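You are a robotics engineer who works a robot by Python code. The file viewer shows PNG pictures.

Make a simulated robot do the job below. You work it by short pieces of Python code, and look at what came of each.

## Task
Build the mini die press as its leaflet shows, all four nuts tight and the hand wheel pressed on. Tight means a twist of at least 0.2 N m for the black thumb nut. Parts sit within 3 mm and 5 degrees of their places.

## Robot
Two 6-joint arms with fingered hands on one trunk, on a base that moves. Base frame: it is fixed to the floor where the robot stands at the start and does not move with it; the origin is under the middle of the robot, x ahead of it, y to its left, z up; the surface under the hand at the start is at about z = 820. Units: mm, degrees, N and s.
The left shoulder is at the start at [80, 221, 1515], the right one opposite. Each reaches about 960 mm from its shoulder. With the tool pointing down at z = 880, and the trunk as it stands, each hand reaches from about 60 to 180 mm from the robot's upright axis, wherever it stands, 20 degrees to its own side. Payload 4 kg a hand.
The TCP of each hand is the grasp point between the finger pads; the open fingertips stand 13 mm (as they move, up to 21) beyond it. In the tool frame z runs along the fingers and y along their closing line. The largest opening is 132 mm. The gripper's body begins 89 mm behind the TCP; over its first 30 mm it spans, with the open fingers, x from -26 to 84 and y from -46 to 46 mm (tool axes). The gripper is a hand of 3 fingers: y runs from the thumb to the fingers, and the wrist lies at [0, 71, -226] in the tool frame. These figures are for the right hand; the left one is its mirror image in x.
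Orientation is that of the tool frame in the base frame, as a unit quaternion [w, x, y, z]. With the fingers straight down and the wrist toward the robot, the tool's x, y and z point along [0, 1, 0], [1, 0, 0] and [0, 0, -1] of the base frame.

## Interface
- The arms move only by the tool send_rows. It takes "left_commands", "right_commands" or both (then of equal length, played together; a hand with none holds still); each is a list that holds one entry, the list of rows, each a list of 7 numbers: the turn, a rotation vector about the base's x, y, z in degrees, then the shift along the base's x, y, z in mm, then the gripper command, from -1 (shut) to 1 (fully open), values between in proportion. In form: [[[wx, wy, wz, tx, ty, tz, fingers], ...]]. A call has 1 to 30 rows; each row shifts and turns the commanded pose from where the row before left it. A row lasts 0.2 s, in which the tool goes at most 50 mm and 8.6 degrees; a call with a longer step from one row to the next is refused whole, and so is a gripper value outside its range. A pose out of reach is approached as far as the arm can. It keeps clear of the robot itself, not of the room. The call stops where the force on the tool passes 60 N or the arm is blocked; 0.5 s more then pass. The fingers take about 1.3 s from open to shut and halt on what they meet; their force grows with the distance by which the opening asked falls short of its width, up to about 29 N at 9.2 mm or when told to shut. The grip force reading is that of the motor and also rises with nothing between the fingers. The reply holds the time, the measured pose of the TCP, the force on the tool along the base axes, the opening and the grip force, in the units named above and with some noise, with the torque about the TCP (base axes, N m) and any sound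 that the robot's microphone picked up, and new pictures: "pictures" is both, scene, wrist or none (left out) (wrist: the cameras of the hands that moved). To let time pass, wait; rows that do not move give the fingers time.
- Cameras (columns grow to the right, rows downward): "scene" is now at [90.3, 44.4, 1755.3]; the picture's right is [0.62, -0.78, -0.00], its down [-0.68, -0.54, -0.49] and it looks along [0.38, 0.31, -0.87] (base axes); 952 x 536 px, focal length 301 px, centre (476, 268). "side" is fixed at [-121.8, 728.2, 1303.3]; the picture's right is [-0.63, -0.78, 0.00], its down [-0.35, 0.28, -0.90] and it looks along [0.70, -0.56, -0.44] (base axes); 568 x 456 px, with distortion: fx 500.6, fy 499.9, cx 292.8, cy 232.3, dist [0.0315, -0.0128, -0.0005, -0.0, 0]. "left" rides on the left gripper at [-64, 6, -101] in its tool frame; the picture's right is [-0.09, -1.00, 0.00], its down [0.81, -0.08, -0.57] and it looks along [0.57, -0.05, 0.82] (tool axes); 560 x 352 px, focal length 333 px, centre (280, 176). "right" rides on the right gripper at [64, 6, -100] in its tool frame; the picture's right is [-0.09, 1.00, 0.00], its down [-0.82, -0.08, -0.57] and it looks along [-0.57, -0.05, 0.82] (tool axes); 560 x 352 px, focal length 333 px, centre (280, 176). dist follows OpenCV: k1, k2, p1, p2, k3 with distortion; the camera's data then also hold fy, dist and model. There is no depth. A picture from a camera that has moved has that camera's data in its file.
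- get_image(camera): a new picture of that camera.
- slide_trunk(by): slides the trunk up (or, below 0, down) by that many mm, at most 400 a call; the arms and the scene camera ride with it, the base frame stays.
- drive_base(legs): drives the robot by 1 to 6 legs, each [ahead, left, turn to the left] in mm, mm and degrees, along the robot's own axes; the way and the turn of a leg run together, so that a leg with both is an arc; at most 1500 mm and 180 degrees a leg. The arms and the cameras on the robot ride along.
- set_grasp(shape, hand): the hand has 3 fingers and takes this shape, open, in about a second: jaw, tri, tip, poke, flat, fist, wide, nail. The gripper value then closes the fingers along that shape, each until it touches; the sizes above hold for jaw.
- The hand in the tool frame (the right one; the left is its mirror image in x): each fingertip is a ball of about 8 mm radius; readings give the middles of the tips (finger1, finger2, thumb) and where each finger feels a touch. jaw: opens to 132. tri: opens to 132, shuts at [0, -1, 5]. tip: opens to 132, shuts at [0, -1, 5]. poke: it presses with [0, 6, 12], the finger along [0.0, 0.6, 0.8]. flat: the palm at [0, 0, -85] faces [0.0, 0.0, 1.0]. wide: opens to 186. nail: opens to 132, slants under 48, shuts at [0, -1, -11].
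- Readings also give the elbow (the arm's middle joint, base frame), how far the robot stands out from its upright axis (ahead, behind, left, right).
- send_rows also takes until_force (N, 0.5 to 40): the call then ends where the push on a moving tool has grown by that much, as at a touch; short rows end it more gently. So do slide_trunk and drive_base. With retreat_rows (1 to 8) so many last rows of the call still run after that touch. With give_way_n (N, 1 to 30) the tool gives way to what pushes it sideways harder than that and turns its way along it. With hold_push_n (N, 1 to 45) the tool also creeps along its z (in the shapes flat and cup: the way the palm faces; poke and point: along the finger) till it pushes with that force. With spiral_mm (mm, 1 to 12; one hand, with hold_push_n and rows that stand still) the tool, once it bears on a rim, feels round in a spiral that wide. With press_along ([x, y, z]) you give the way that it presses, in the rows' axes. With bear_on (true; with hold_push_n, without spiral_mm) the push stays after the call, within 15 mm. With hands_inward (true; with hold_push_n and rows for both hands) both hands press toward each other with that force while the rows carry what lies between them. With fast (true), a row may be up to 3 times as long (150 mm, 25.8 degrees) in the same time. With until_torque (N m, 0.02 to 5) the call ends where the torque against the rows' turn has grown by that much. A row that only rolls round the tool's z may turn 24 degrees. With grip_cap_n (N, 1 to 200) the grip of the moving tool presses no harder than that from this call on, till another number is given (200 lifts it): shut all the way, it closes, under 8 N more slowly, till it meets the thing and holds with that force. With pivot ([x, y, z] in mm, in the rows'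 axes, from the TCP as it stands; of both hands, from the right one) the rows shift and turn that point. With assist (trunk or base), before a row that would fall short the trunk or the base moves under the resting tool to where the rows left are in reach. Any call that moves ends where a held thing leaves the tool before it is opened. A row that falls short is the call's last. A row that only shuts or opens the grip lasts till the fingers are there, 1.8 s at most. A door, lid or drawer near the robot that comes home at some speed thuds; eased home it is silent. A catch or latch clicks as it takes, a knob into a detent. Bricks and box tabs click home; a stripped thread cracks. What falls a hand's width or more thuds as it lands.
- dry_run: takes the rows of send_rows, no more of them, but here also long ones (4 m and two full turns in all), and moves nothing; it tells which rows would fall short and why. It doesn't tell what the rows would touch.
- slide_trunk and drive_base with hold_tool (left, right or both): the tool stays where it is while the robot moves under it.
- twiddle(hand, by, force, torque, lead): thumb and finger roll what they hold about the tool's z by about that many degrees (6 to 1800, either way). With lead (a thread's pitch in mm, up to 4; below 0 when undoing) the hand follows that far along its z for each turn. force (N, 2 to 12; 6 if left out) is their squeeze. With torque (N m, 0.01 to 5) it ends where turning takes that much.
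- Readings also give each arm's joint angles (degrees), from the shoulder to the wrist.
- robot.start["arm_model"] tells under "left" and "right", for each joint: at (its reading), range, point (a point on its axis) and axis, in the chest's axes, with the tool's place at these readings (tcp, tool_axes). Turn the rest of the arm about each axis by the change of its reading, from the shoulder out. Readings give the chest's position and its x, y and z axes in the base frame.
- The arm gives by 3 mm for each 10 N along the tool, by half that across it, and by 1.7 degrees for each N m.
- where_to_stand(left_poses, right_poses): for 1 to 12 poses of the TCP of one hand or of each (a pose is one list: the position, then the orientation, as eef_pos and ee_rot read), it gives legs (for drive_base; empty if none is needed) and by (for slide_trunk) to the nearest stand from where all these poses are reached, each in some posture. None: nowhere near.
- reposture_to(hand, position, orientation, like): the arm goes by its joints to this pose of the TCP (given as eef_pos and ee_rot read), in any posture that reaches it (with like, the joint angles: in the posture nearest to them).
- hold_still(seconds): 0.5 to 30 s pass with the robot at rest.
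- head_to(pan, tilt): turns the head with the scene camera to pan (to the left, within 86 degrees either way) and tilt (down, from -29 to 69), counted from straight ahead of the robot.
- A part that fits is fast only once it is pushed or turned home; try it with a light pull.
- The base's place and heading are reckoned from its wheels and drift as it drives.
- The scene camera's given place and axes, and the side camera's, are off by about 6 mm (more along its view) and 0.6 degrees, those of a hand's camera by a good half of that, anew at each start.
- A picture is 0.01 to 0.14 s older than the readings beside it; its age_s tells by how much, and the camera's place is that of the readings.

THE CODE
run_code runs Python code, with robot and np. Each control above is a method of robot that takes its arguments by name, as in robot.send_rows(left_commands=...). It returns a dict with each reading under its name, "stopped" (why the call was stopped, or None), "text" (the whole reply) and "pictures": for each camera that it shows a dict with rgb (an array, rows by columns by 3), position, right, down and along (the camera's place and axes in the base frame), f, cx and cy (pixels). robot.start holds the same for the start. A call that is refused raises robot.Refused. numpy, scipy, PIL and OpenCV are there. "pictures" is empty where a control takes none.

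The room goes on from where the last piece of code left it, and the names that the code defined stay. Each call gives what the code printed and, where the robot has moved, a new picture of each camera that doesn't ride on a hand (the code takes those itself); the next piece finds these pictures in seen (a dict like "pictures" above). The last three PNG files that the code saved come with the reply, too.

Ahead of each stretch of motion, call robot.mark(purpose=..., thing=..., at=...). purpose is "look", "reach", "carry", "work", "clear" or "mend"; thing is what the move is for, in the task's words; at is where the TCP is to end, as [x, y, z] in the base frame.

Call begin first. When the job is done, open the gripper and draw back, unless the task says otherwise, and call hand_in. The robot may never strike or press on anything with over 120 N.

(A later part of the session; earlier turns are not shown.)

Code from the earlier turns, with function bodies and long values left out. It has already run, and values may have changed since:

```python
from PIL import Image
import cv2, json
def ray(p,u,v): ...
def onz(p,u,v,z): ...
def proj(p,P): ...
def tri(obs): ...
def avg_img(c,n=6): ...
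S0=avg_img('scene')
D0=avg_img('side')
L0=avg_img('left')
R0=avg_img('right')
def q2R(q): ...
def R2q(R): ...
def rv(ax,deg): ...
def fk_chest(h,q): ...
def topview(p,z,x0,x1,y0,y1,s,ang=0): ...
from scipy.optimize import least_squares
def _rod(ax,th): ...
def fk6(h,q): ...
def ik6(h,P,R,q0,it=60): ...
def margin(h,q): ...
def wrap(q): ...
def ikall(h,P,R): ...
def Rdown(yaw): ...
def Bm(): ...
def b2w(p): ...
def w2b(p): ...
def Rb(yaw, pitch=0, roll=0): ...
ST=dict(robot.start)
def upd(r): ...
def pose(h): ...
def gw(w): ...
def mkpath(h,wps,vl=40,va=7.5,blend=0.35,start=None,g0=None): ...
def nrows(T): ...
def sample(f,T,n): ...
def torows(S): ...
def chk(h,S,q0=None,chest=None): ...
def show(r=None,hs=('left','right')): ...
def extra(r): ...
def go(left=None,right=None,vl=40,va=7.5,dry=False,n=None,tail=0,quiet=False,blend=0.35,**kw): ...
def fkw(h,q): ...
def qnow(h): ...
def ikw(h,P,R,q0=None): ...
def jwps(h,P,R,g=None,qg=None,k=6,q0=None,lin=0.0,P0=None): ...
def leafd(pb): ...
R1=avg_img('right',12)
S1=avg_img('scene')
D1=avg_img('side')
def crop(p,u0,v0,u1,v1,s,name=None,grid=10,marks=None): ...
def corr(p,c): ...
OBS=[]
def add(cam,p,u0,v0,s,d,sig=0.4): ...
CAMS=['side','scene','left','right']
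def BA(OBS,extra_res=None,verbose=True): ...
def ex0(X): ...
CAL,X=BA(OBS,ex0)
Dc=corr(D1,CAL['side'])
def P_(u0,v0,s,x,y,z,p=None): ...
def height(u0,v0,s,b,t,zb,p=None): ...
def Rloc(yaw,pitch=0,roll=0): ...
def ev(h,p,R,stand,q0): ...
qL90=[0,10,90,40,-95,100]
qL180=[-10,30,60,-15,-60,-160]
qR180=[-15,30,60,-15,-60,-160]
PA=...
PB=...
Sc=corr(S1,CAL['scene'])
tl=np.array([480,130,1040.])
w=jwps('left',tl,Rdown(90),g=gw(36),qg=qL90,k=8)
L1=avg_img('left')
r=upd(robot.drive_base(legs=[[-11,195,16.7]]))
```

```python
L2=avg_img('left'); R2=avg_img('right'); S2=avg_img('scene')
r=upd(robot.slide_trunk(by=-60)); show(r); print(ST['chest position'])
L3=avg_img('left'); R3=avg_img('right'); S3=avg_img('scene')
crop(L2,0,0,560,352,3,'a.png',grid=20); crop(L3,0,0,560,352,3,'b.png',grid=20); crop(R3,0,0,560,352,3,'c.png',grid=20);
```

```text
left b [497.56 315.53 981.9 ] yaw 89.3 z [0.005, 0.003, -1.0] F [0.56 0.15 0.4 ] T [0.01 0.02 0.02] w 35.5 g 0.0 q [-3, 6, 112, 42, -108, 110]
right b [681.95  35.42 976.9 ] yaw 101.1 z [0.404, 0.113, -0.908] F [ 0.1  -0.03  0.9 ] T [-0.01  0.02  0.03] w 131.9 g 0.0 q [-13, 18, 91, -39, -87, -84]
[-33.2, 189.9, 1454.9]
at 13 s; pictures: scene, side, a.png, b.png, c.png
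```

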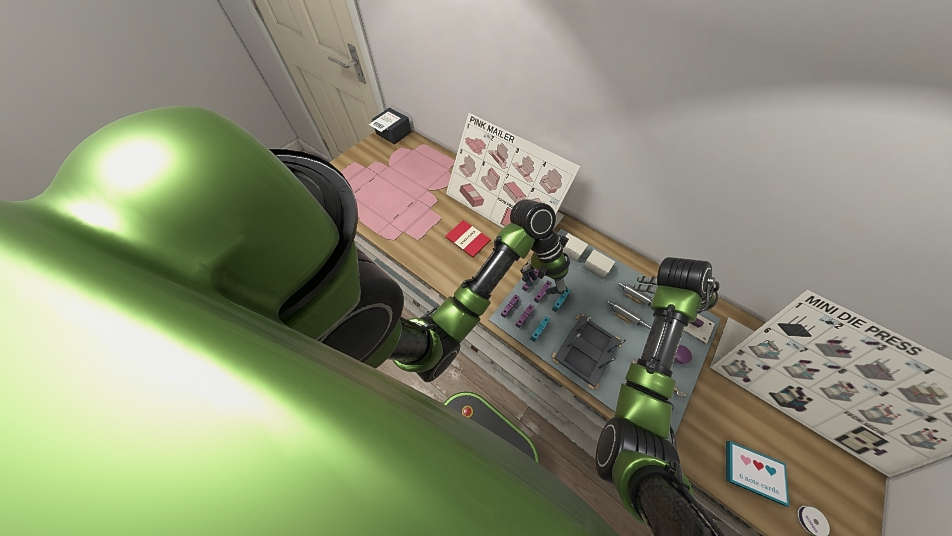

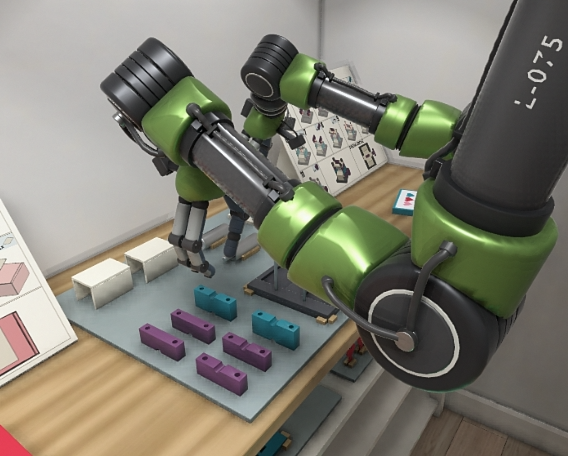

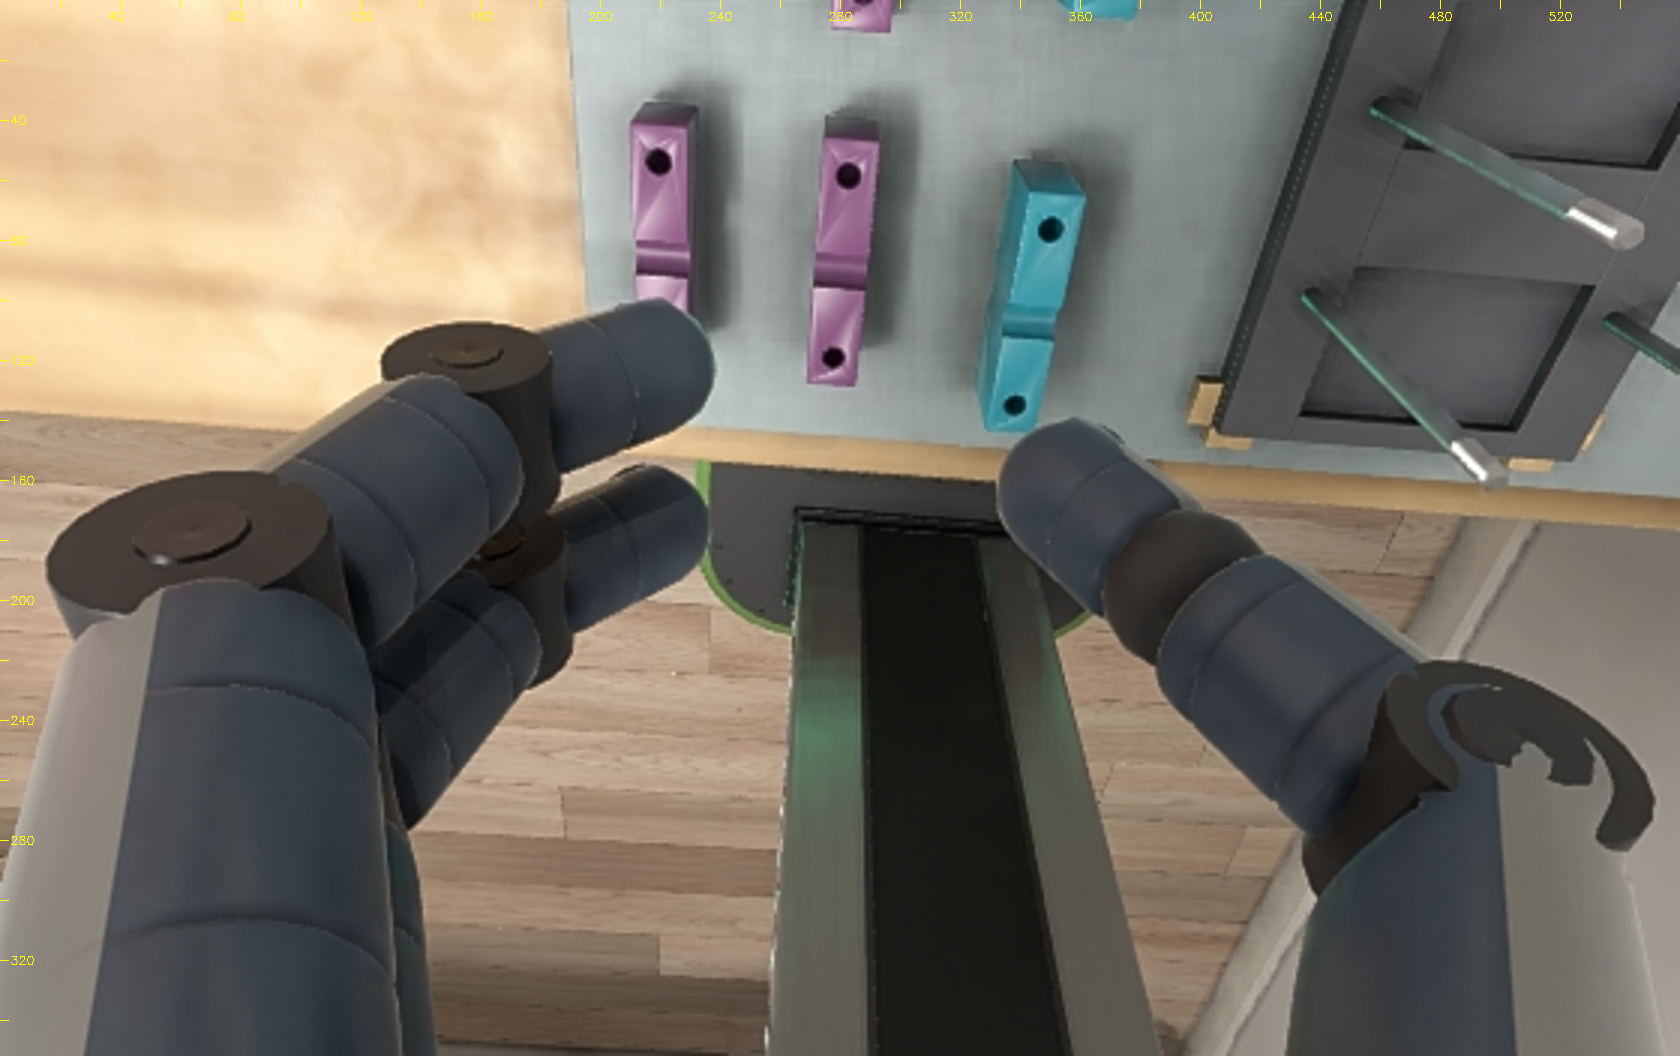

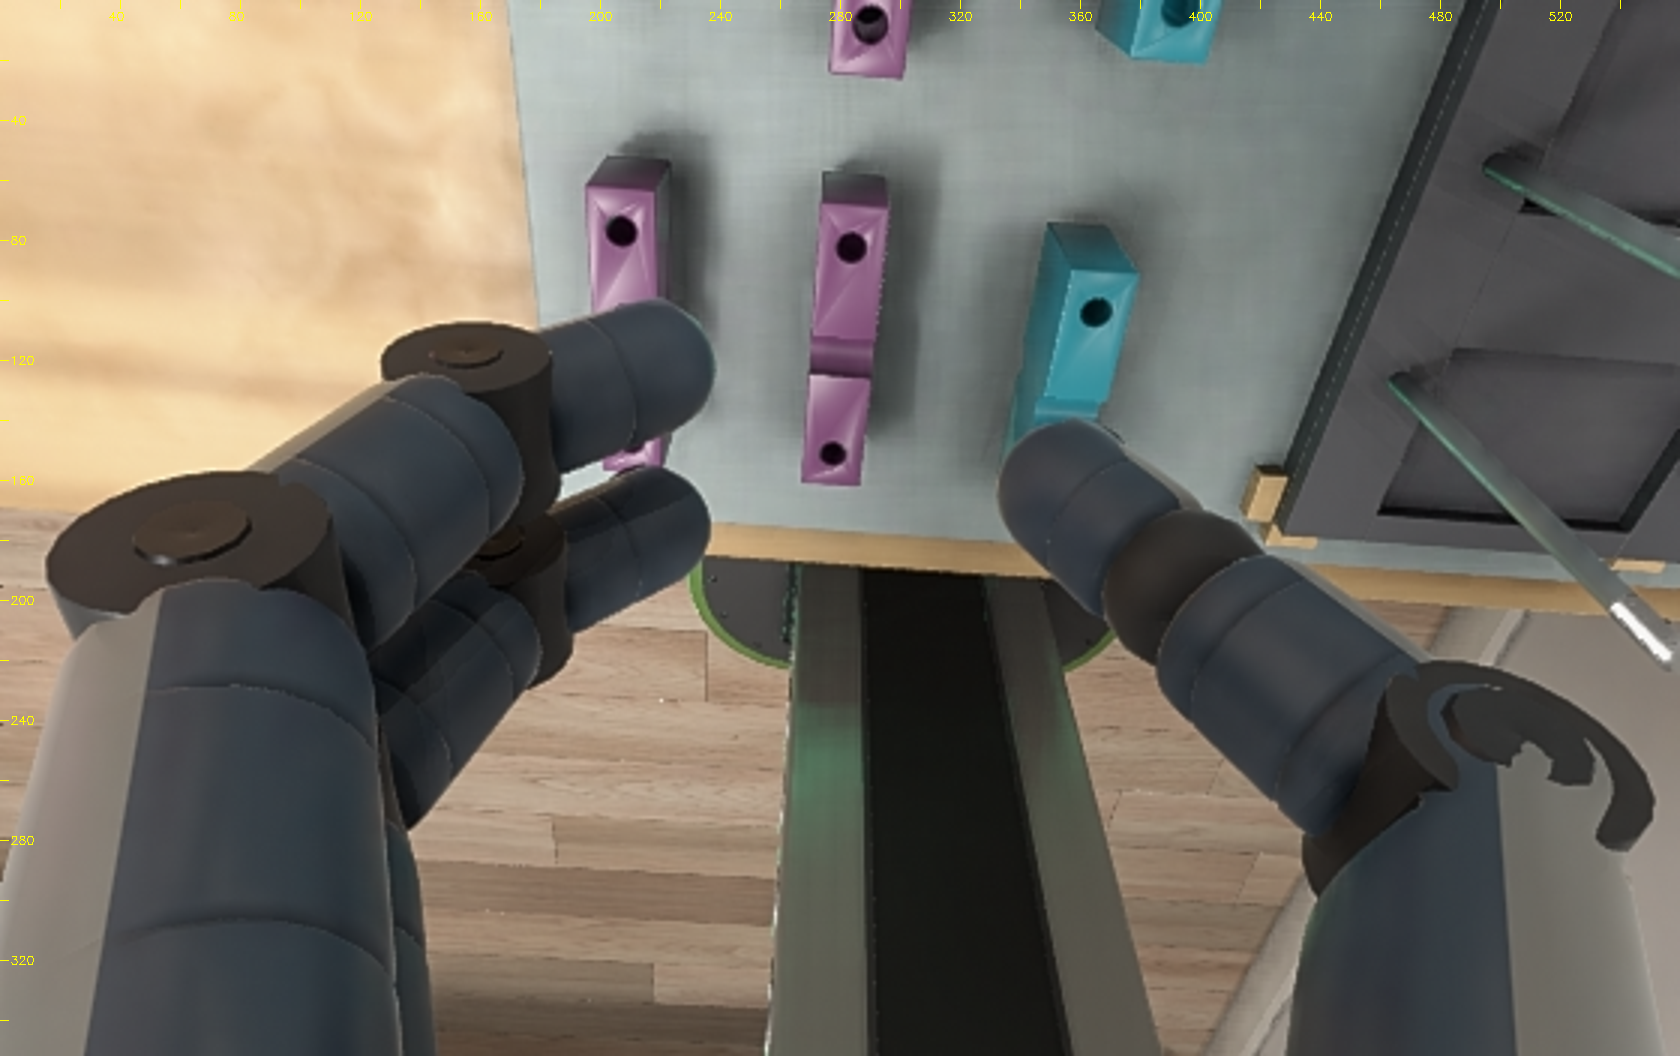

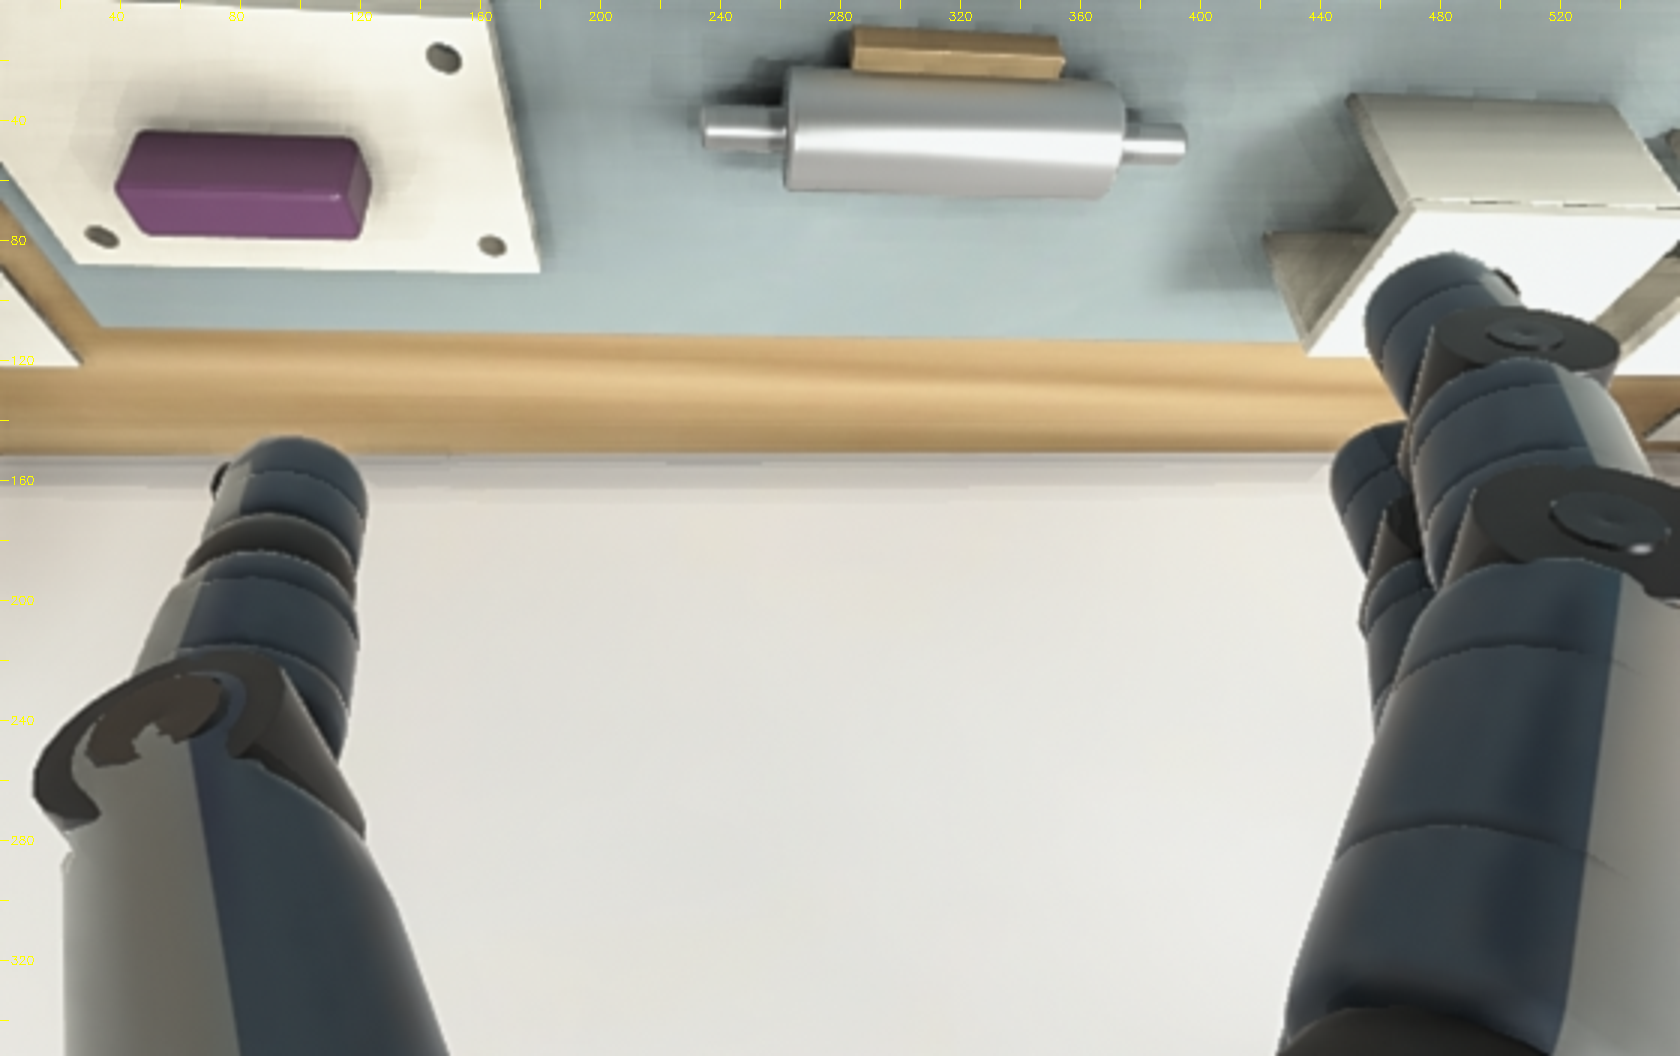

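```python
ps=[robot.get_image(camera='left')['pictures']['left'] for i in range(8)]
print(np.std([p['position'] for p in ps],0),np.std([p['along'] for p in ps],0)*57.3)
from scipy.ndimage import map_coordinates, gaussian_filter
def gray(p): return p['rgb'].astype(float)@[0.33,0.34,0.33]
def hole(p,u,v,r,dark=True,n=48,sector=None,ret=False):
    g=gaussian_filter(gray(p),0.5); c=np.array([u,v],float)
    for it in range(3):
        pts=[]
        for t in np.linspace(0,2*np.pi,n,endpoint=False):
            d=np.array([np.cos(t),np.sin(t)]); rr=np.arange(0.55*r,1.5*r,0.1)
            xy=c+rr[:,None]*d-0.5; val=map_coordinates(g,[xy[:,1],xy[:,0]],order=3,mode='nearest')
            gr=np.gradient(val)*(1 if dark else -1); k=np.argmax(gr); pts.append(c+rr[k]*d)
        pts=np.array(pts,np.float32); keep=np.ones(n,bool)
        for j in range(3):
            (x,y),(A,B),an=cv2.fitEllipse(pts[keep]); q=(pts-[x,y])@rv([0,0,1],an)[:2,:2]; e=(np.hypot(q[:,0]/(A/2),q[:,1]/(B/2))-1)*r
            keep=np.abs(e)<max(0.25,2*np.median(np.abs(e)))
        c=np.array([x,y])
    return (c,A,B) if ret else c
EP={}
def addh(cam,p,s,d,r,sig=0.25,u0=0,v0=0,dark=True):
    for k,(x,y) in d.items():
        c,A,B=hole(p,u0+x/s,v0+y/s,r,dark,ret=True); print(k,(c-[u0,v0])*s,round(A,1),round(B,1)); OBS.append((cam,p,k,c,sig))
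for p in (S0,S1,D0,D1,L0,R0,R1,L1): p['ep']=0
for p in (L2,R2,S2,L3,R3,S3): p['ep']=1
addh('left',L2,3,dict(lBB=(658,161),lAB=(847,175),lAF=(833,357),t1B=(1050,230),t1F=(1014,405)),4.0)
addh('left',L3,3,dict(lBB=(621,231),lAB=(851,247),lAF=(832,453),t1B=(1096,312),c1F=(870,25)),5.0)
addh('left',L1,3,dict(nBL=(1002,160),nBR=(1220,100),nFL=(1027,322),nFR=(1192,290)),4.0,0.4)
addh('right',R3,3,dict(tpFL=(443,57),tpBL=(492,245),tpBR=(101,236)),4.5,0.4)
add('side',D1,130,275,9,dict(lBB=(674,748),lBF=(966,897),lAB=(905,555),lAF=(1191,688),t1B=(1171,349),t2B=(645,122),t2F=(881,220),c1B=(439,343),c1F=(685,456),c2F=(404,600)),0.3)
add('side',D1,235,200,9,dict(rtBL=(360,283),rtFL=(627,363),rbBL=(371,808),rbBR=(657,587),pF1=(824,678),pB1=(668,624)),0.5)
add('right',R3,0,0,3,dict(T2tBR=(1309,356),T2tFR=(1412,199),T2bFR=(1350,94)),0.7)
crop(L2,420,20,560,180,7,'a.png'); crop(L1,0,20,240,170,6,'b.png'); crop(R2,0,0,560,352,3,'c.png',grid=20);
```

```text
[0. 0. 0.] [0. 0. 0.]
lBB [658.76 161.91] 8.3 9.2
lAB [848.68 175.93] 8.2 8.8
lAF [833.69 358.25] 6.8 7.8
t1B [1050.99  229.81] 7.9 9.0
t1F [1015.12  405.53] 6.5 7.4
lBB [621.76 231.68] 9.8 10.7
lAB [851.69 247.94] 10.0 10.3
lAF [833.2  454.21] 7.7 8.6
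t1B [1096.39  312.79] 9.1 11.0
c1F [870.65  25.05] 11.9 13.2
nBL [1002.79  160.39] 8.0 8.7
nBR [1221.54  101.52] 7.1 9.9
nFL [1027.75  323.82] 6.0 7.1
nFR [1193.62  290.73] 6.2 8.1
tpFL [443.86  58.43] 9.0 12.8
tpBL [492.42 246.04] 6.4 9.5
tpBR [101.78 236.75] 5.8 12.4
at 13 s; pictures: a.png, b.png, c.png
```

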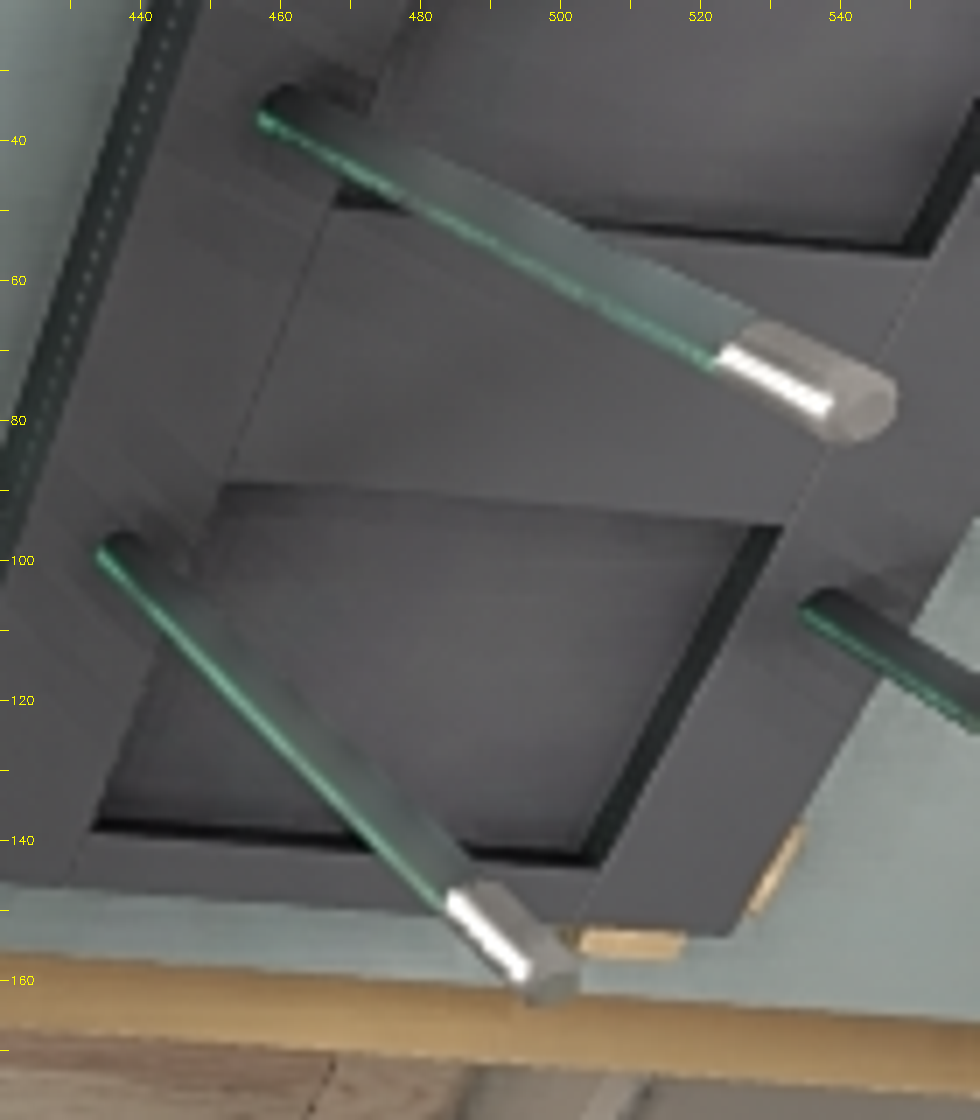

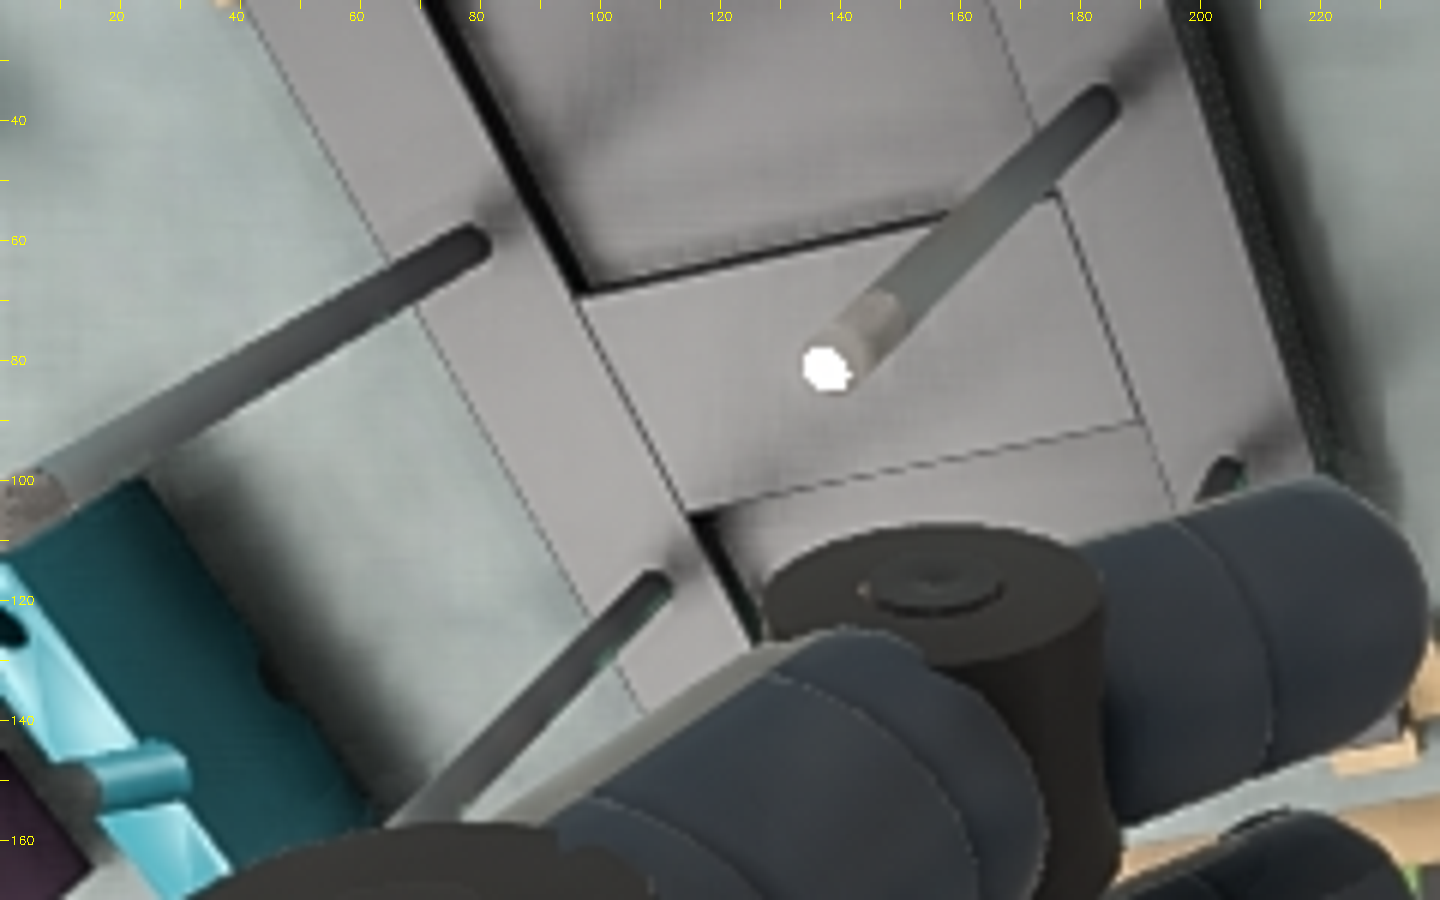

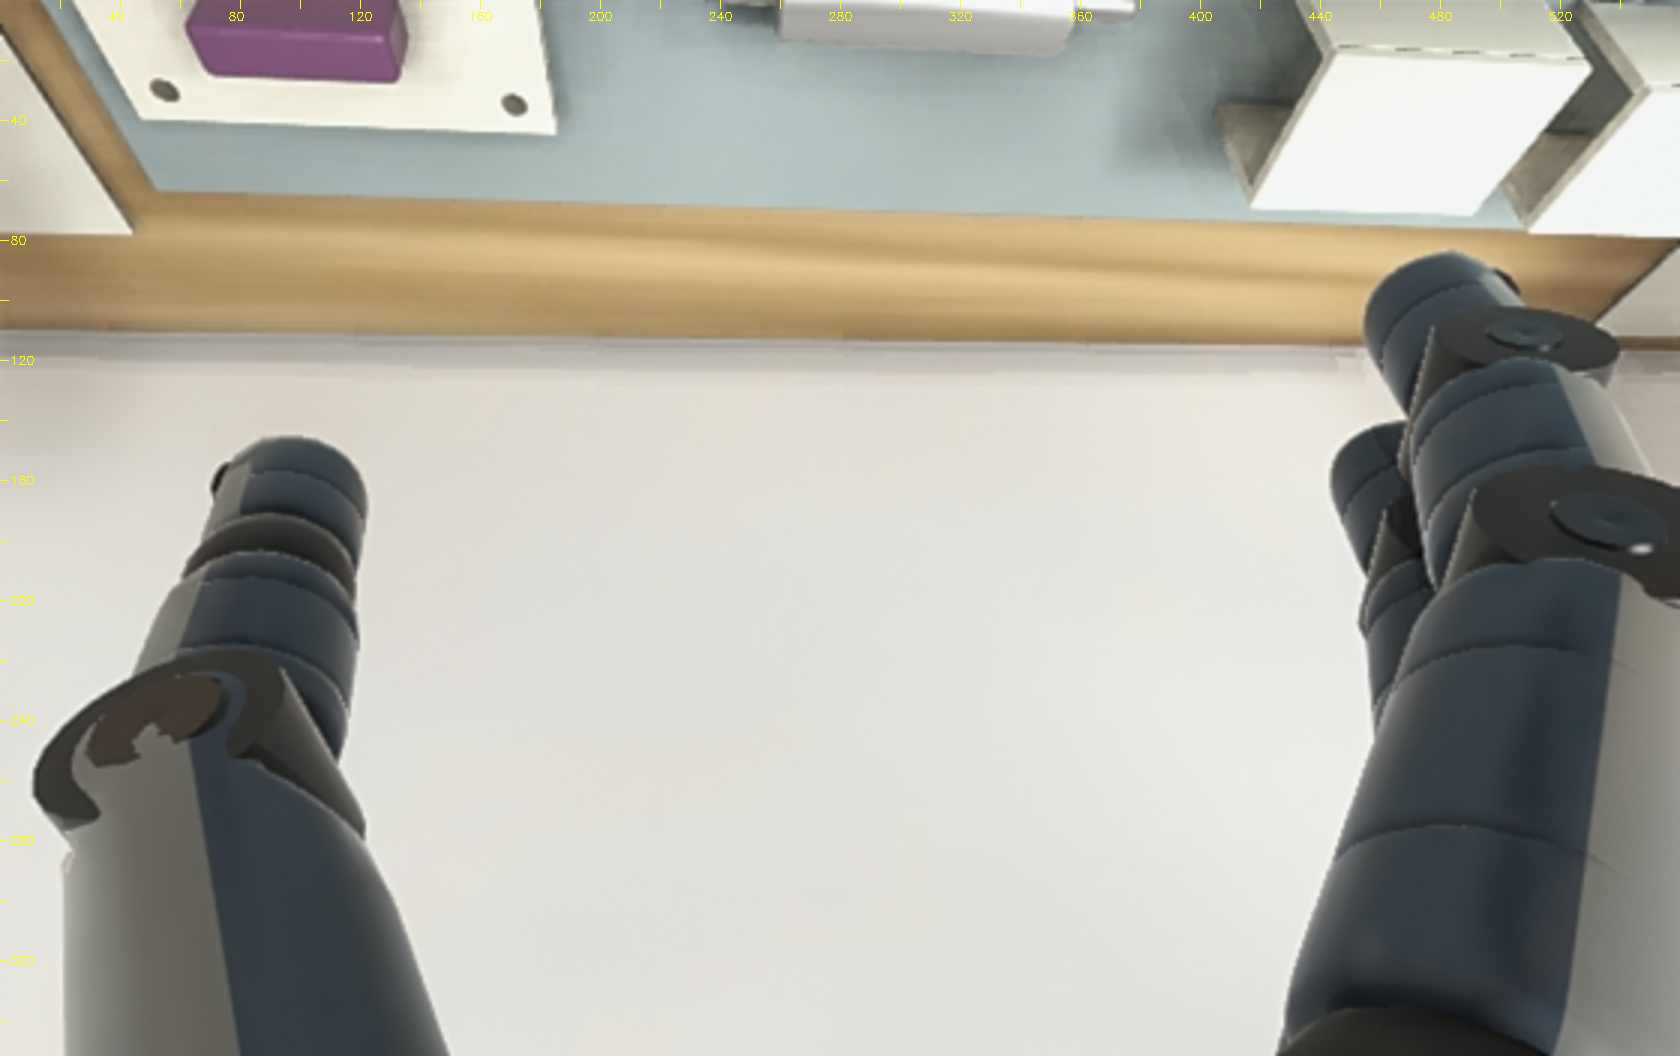

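```python
p1=robot.get_image(camera='left')['pictures']['left']; p2=robot.get_image(camera='left')['pictures']['left']; print(np.abs(p1['rgb'].astype(int)-p2['rgb']).mean())
def camtool(p,P,R): return R.T@(p['position']-P), R.T@np.c_[p['right'],p['down'],p['along']]
for h,p in (('left',L3),('right',R3)):
    t,M=camtool(p,*pose(h)); print(t,M.round(4).tolist())
for h,p in (('left',L0),('right',R0)):
    t,M=camtool(p,np.array(robot.start[h+'_eef_pos']),q2R(robot.start[h+'_ee_rot'])); print(t,M.round(4).tolist())
add('left',L2,420,20,7,dict(rtBL=(866,410),rtFL=(552,982),rbBL=(281,107),rbFL=(119,550),rbFR=(826,607),pF1=(784,527),pB1=(932,257),pFL1=(220,483),pFL0=(89,831),pF0=(600,867),pBL1=(331,208),bpFR=(730,936)),0.35)
add('left',L1,0,20,6,dict(rtBR=(826,369),rbBR=(1099,105),rbBL=(469,244),rbFL=(654,587),rbFR=(1226,474),pBL1=(574,298),pB1=(1058,194),pF1=(1141,421),pFL1=(690,515)),0.35)
add('left',L1,0,0,3,dict(mFR=(1336,348)),0.5)
add('left',L3,0,0,3,dict(rbBL=(1497,166),rbFL=(1400,381),pFL1=(1453,349),pFL0=(1378,513),pF0=(1632,531),pBL1=(1518,212)),0.5)
addh('right',R2,3,dict(tpBL=(514,104),tpBR=(165,90)),4.2,0.4)
add('right',R2,0,0,3,dict(T2tBR=(1251,208),T2tFR=(1335,47)),0.7)
def snap(h):
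    p=robot.get_image(camera=h)['pictures'][h]; p['ep']=EPOCH
    if h in('left','right'):
        p['P'],p['R']=pose(h); p['tips']=np.array(ST[h+'_fingertips']); p['w']=ST[h+'_gripper_width']
    return p
EPOCH=1
for h,p in (('left',L3),('right',R3)):
    p['P'],p['R']=pose(h); p['tips']=np.array(ST[h+'_fingertips'])
def ball_outline(p,C,r,angs):
    o=np.array(p['position']); d=C-o; L=np.linalg.norm(d); d/=L
    e1=np.array(p['right'])-d*(d@p['right']); e1/=np.linalg.norm(e1); e2=np.cross(d,e1); a=np.arcsin(r/L)
    t=np.radians(angs)
    return proj(p,o+100*(np.cos(a)*d+np.sin(a)*(np.cos(t)[:,None]*e1+np.sin(t)[:,None]*e2)))
for h,p,n,box in (('left',L3,'a.png',(150,80,420,230)),('right',R3,'b.png',(40,60,540,220))):
    pc=corr(p,np.zeros(6)); crop(p,*box,6 if h=='left' else 3.4,n,marks=[ball_outline(pc,p['P']+p['R']@t,8,np.arange(0,361,10)) for t in p['tips']])
```

```text
4.568826095779221
[-65.19   4.97 -99.49] [[-0.0949, 0.8134, 0.5737], [-0.9955, -0.0781, -0.0539], [0.0009, -0.5763, 0.8172]]
[ 66.59   6.85 -99.94] [[-0.0915, -0.8143, -0.5731], [0.9959, -0.0744, -0.0532], [0.0006, -0.5755, 0.8178]]
[-65.53   5.21 -99.94] [[-0.0923, 0.816, 0.5707], [-0.9958, -0.0769, -0.0511], [0.0021, -0.5731, 0.8195]]
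[ 63.56   4.76 -99.5 ] [[-0.0927, -0.815, -0.572], [0.9957, -0.0752, -0.054], [0.001, -0.5746, 0.8184]]
tpBL [514.69 105.28] 6.6 9.0
tpBR [164.7   90.67] 6.2 10.7
at 13 s; pictures: a.png, b.png
```

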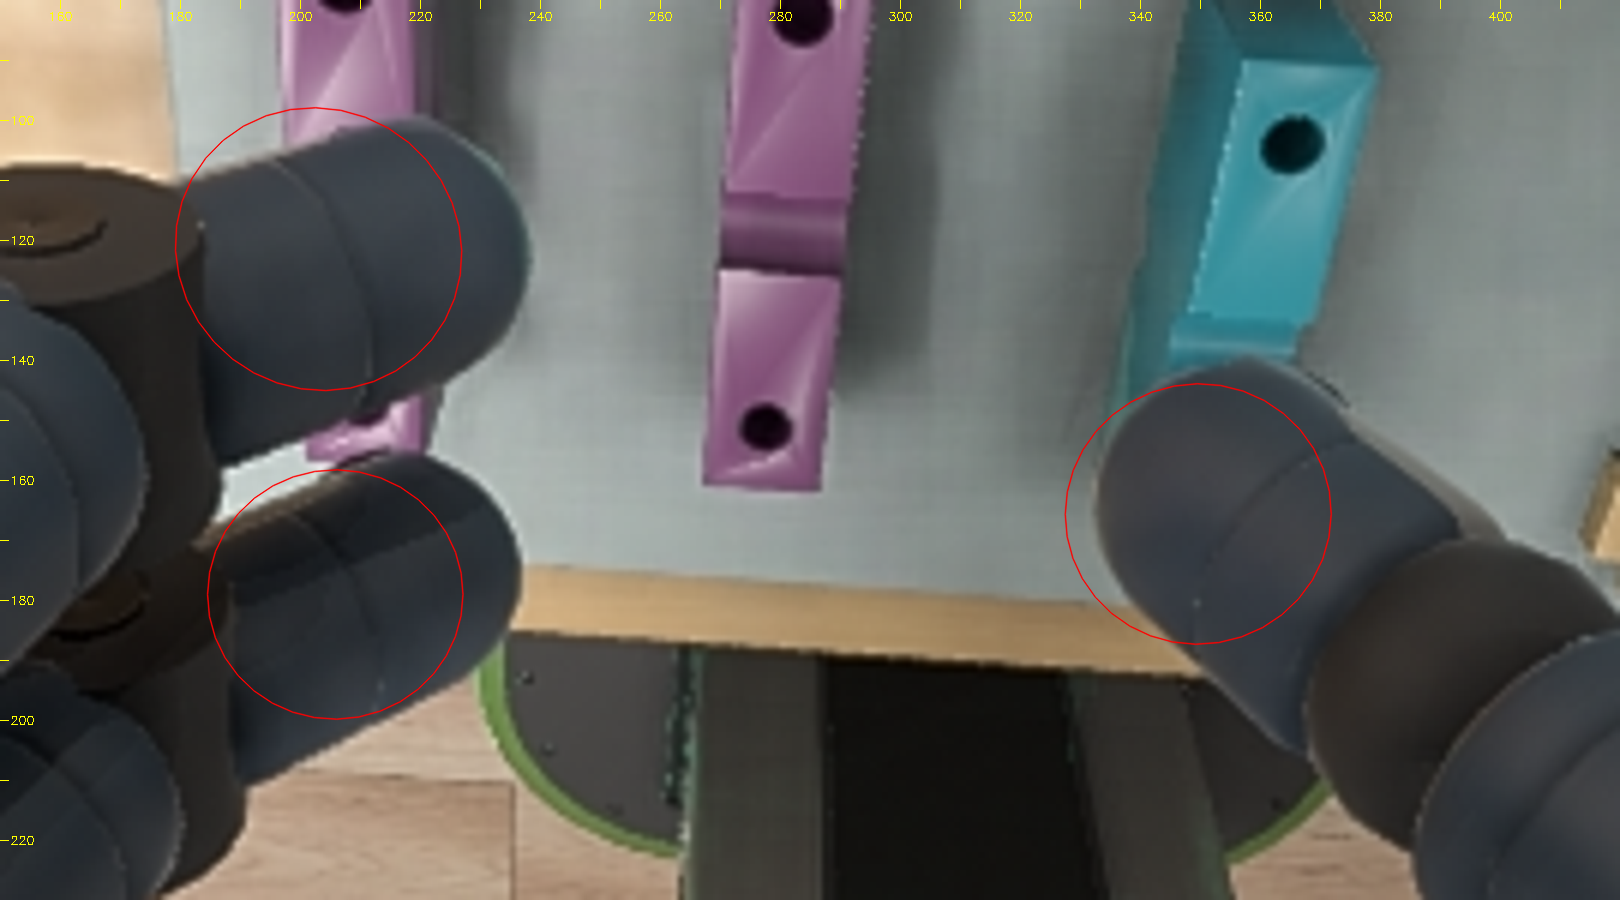

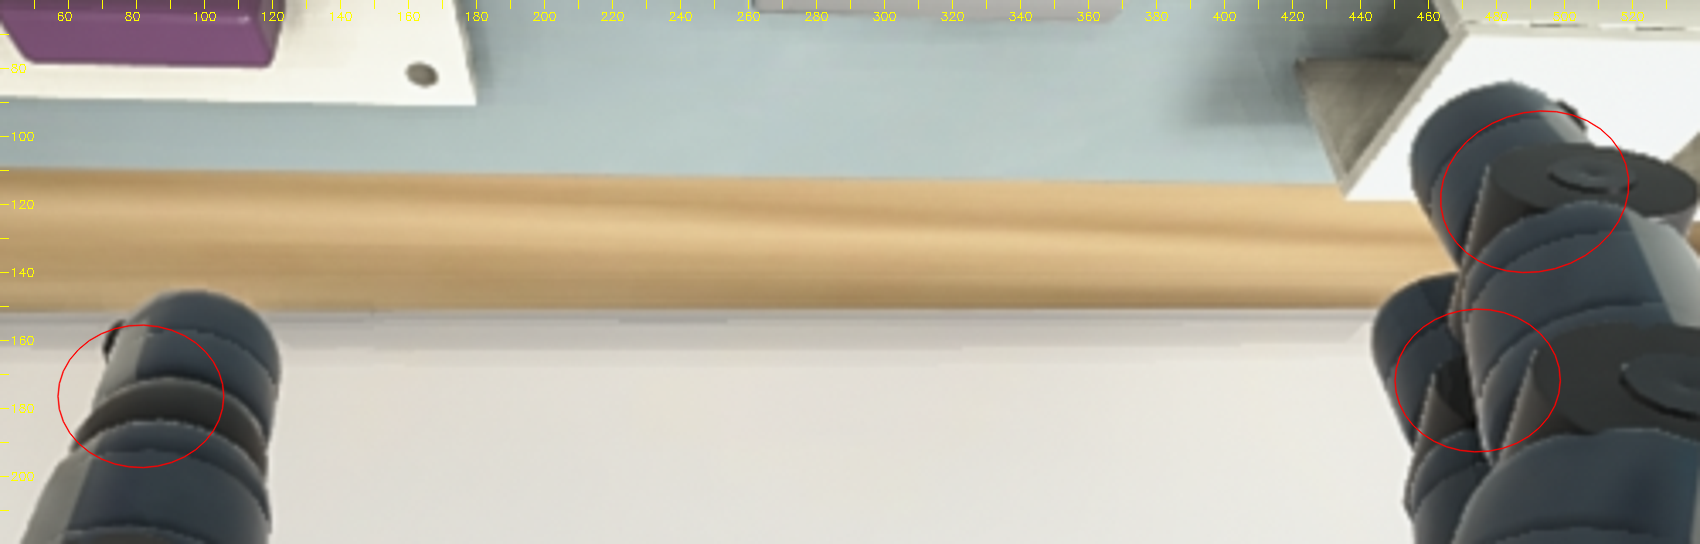

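```python
for a,b in ((L2,L3),(R2,R3),(S2,S3)): print(b['position']-a['position'], (b['along']-a['along'])*57.3)
for i in range(4):
    r=upd(robot.hold_still(seconds=0.5))
    pl=robot.get_image(camera='left')['pictures']['left']; pr=robot.get_image(camera='right')['pictures']['right']
    print(ST['left_eef_pos'],ST['left_ee_rot'],pl['position'],(pl['along']*1000).round(1),'|',ST['right_eef_pos'],pr['position'],ST['chest position'],ST['left_joint angles'][:2])
print(r['text'])
```

```text
[  0.1   1.1 -60. ] [ 0.08 -0.08 -0.03]
[ -1.7  -0.1 -59.5] [-0.01 -0.09 -0.08]
[ -0.3   1.2 -60.1] [-0.01 -0.04 -0.02]
[388.8, 442.5, 981.4] [0.002, -0.136, 0.991, 0.002] [ 450.   464.3 1081.3] [-535.4 -202.5 -819.9] | [644.5, 225.4, 976.5] [ 551.6  182.3 1039.5] [-33.5, 189.8, 1455.0] [-3.4, 5.5]
[388.7, 442.5, 981.4] [0.002, -0.136, 0.991, 0.002] [ 449.9  464.3 1081.3] [-535.4 -202.5 -819.9] | [644.5, 225.4, 976.5] [ 551.6  182.3 1039.6] [-33.6, 189.8, 1455.0] [-3.4, 5.5]
[388.8, 442.5, 981.4] [0.002, -0.136, 0.991, 0.002] [ 450.   464.3 1081.2] [-535.4 -202.5 -819.9] | [644.5, 225.4, 976.5] [ 551.6  182.3 1039.5] [-33.6, 189.8, 1455.0] [-3.4, 5.5]
[387.6, 441.7, 980.6] [0.002, -0.136, 0.991, 0.002] [ 450.   464.3 1081.2] [-535.4 -202.5 -819.9] | [644.5, 225.4, 976.4] [ 551.6  182.3 1039.5] [-33.6, 189.8, 1455.0] [-3.4, 5.5]
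clock: 15.0
left_eef_pos: [387.6, 441.7, 980.6]
left_ee_rot: [0.002, -0.136, 0.991, 0.002]
left_force: [0.1, 0.1, 0.8]
left_mean force: [-0.1, 0.22, -0.17]
left_torque: [0.0, -0.03, 0.02]
left_gripper_width: 35.5
left_grasp_force: 0.1
left_shape: jaw
left_fingertips: [[-12.0, 26.5, 5.1], [12.2, 26.3, 4.8], [-0.1, -26.9, 3.3]]
left_joint angles: [-3.4, 5.5, 0.0, 111.8, 42.3, -108.4, 110.2]
left_elbow: [51.8, 438.6, 1086.6]
right_eef_pos: [644.5, 225.4, 976.4]
right_ee_rot: [0.204, -0.228, 0.95, 0.068]
right_force: [-0.5, -0.1, 0.1]
right_mean force: [0.2, 0.01, -0.24]
right_torque: [0.02, 0.0, 0.02]
right_gripper_width: 131.9
right_grasp_force: 0.0
right_shape: jaw
right_fingertips: [[11.1, 74.1, 5.2], [-11.8, 73.9, 5.0], [0.3, -75.3, 4.1]]
right_joint angles: [-13.4, 18.2, 0.0, 90.5, -39.0, -86.6, -84.3]
right_elbow: [235.3, 73.2, 1109.5]
trunk travel left (down, up): [-707.0, 133.0]
robot x, y, heading: [-37.4, 187.1, 15.9]
stands out: [695.0, 290.0, 297.0, 307.0]
chest position: [-33.6, 189.8, 1455.0]
chest axes: [[0.9623, 0.2718, -0.0024], [-0.2718, 0.9624, -0.0002], [0.0023, 0.0008, 1.0]]
head pan, tilt: [38.7, 60.6]
at 15 s; pictures: scene, side
```

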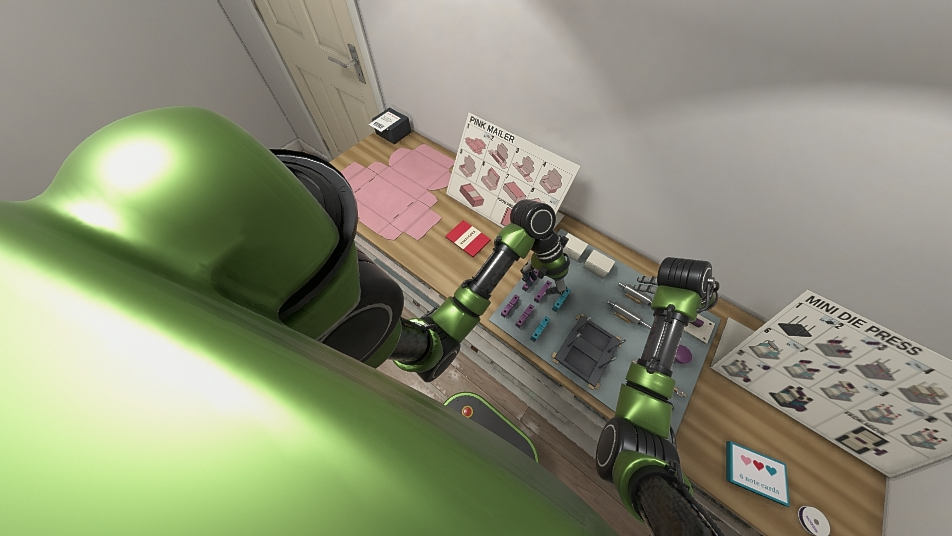

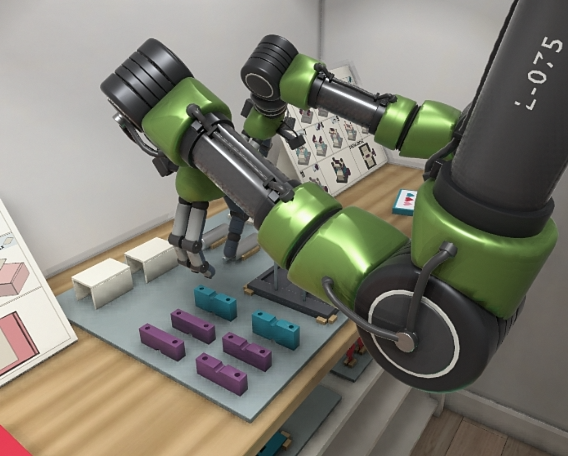

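```python
DR={0:np.zeros(3)}
PIV=b2w([485,118,0])
def drift(p,d):
    if not np.any(d): return p
    M=rv([0,0,1],d[2]) ; q=dict(p); q['position']=M@(np.array(p['position'])-PIV)+PIV+[d[0],d[1],0]
    for k in('right','down','along'): q[k]=M@p[k]
    return q
def cc(p,cam): return drift(corr(p,CAL[cam]),DR.get(0 if cam=='side' else p['ep'],np.zeros(3)))
XG={}
def BA(OBS,extra_res=None,verbose=True,pn=(0.03,0.15)):
    from collections import Counter
    cnt=Counter(o[2] for o in OBS); keys=sorted(k for k in cnt if cnt[k]>1)
    ob=[o for o in OBS if o[2] in keys]; ki={k:i for i,k in enumerate(keys)}
    X0=np.array([XG[k] if k in XG else tri([(cc(o[1],o[0]),*o[3]) for o in ob if o[2]==k])[0] for k in keys])
    G={}
    for o in ob: G.setdefault(id(o[1]),[]).append(o)
    G=[(g[0][0],g[0][1],np.array([ki[o[2]] for o in g]),np.array([o[3] for o in g]),np.array([o[4] for o in g]),[o[2] for o in g]) for g in G.values()]
    eps=[e for e in range(EPOCH)]; nc=24+3*len(eps); ng=6*len(G)
    def res(x):
        c={n:x[6*i:6*i+6] for i,n in enumerate(CAMS)}; d={e:x[24+3*i:27+3*i] for i,e in enumerate(eps)}; pp=x[nc:nc+ng].reshape(-1,6); Xa=x[nc+ng:].reshape(-1,3); r=[]
        for j,(cam,p,ii,uv,sg,_) in enumerate(G):
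            q=drift(corr(p,c[cam]+(pp[j] if cam!='side' else 0)),d.get(0 if cam=='side' else p['ep'],np.zeros(3)))
            r.append(((proj(q,Xa[ii])-uv)/sg[:,None]).ravel())
        for n in CAMS: r.append(c[n]/((1 if n in('side','scene') else 0.55)*np.array([.4,.4,.4,4,4,7])))
        for e in eps: r.append(d[e]/[10,10,1.5])
        r.append((pp/np.repeat(pn,3)).ravel())
        if extra_res: r.append(extra_res(dict(zip(keys,Xa))))
        return np.concatenate(r)
    s=least_squares(res,np.r_[np.concatenate([CAL[c] for c in CAMS]),np.concatenate([DR.get(e,np.zeros(3)) for e in eps]),np.zeros(ng),X0.ravel()],loss='soft_l1',f_scale=1.5,x_scale='jac',max_nfev=40)
    for i,n in enumerate(CAMS): CAL[n]=s.x[6*i:6*i+6]
    for i,e in enumerate(eps): DR[e]=s.x[24+3*i:27+3*i]
    XG.update(dict(zip(keys,s.x[nc+ng:].reshape(-1,3))))
    if verbose:
        sd=np.sqrt(np.diag(np.linalg.pinv(s.jac.T@s.jac)))
        for i,n in enumerate(CAMS): print(n,CAL[n],'sd',sd[6*i:6*i+6])
        print('drift',DR)
        r=s.fun[:2*len(ob)].reshape(-1,2); names=[(g[0],k) for g in G for k in g[5]]
        print('rms',np.sqrt((r**2).mean()),[(n,e.round(1).tolist()) for n,e in zip(names,r) if np.abs(e).max()>2.2])
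    return XG
def ex1(X):
    r=[]
    for g in (['nBL','nBR','nFL','nFR'],['w1','w2','w3','w4'],['tpBL','tpFL','tpFR','tpBR'],['rbFR','rbFL','rbBL','rbBR','pF1','pB1','pFL1','pFL0','pF0','pBL1','bpFR'],['rtFR','rtFL','rtBL','rtBR'],['lBB','lBF','lAB','lAF'],['t1B','t1F','t2B','t2F'],['c1B','c1F','c2B','c2F'],['T2tBR','T2tFR']):
        z=np.array([X[k][2] for k in g if k in X])
        if len(z)>1: r+=list((z-z.mean())/0.1)
    for k in ['FR','FL','BL','BR']: r+=list((X['rt'+k]-X['rb'+k])[:2]/0.1)
    r+=list((X['rtFR']+X['rtBL']-X['rtFL']-X['rtBR'])[:2]/0.1)
    r.append((np.linalg.norm(X['rtFR']-X['rtBL'])-np.linalg.norm(X['rtFL']-X['rtBR']))/0.1)
    d=np.linalg.norm(X['rtFL']-X['rtBL'])
    for a,b in (('lAB','lAF'),('lBB','lBF'),('t1B','t1F'),('t2B','t2F'),('c1B','c1F'),('c2B','c2F'),('tpBL','tpFL')):
        if a in X and b in X: r.append((np.linalg.norm(X[a]-X[b])-d)/0.1)
    r.append((np.linalg.norm(X['tpBL']-X['tpBR'])-np.linalg.norm(X['rtBL']-X['rtBR']))/0.1)
    return np.array(r)
import time; t=time.time(); X=BA(OBS,ex1); print(time.time()-t)
for k in sorted(X): print(k,w2b(X[k]))
```

```text
side [-0.25 -0.    0.14  3.13 -0.13 -1.06] sd [0.13 0.13 0.13 2.52 2.21 3.97]
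scene [ 0.42  0.27 -0.29  2.71 -0.93 -6.73] sd [0.19 0.19 0.16 3.38 3.34 3.95]
left [-0.01  0.   -0.11 -1.06 -0.34 -0.14] sd [0.1  0.1  0.12 0.68 1.28 1.27]
right [ 0.48 -0.46  0.02  1.28  4.18 -5.78] sd [0.28 0.2  0.13 1.18 1.64 1.77]
drift {0: array([ 1.76, -3.07, -0.15])}
rms 0.6438561386583445 [(('right', 'T2tFR'), [0.5, 5.1])]
23.263632774353027
T2bFR [724.77 183.21 829.4 ]
T2tBR [775.87 184.61 872.97]
T2tFR [724.26 183.24 872.91]
bpFR [404.16  52.58 842.24]
c1F [529.71 312.51 852.96]
c2B [596.36 364.65 852.96]
lAB [482.7  312.12 853.37]
lAF [426.67 311.88 853.37]
lBB [481.99 365.46 853.35]
mFR [ 385.94 -164.07  827.32]
nBL [473.75 -57.94 843.21]
nBR [ 478.16 -119.37  843.22]
nFL [422.05 -60.52 843.21]
nFR [ 423.28 -111.92  843.22]
pB1 [501.24  76.94 842.25]
pBL1 [500.87 153.8  842.24]
pF0 [414.17  77.31 842.25]
pF1 [466.1   77.1  842.23]
pFL0 [413.66 153.43 842.25]
pFL1 [465.45 153.82 842.2 ]
r2endR [734.03  19.04 841.27]
rbBL [511.42 164.42 842.29]
rbBR [511.6   66.55 842.25]
rbFL [455.42 164.3  842.27]
rbFR [455.64  66.42 842.29]
rtBL [511.43 164.41 951.75]
rtBR [511.59  66.54 951.75]
rtFL [455.44 164.32 951.71]
rtFR [455.63  66.43 951.74]
t1B [475.03 254.08 861.51]
t1F [419.02 253.91 861.52]
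tpBL [778.96 -38.35 836.19]
tpBR [ 779.21 -136.23  836.19]
tpFL [722.97 -38.69 836.2 ]
tpFR [ 724.75 -137.73  836.2 ]
w1 [534.25  -8.29 838.45]
w2 [534.97 -55.12 838.45]
w3 [535.32 -94.38 838.46]
w4 [ 531.66 -134.55  838.45]
wh [623.2  -91.36 864.14]
at 15 s; pictures: none, as the robot has not moved
```

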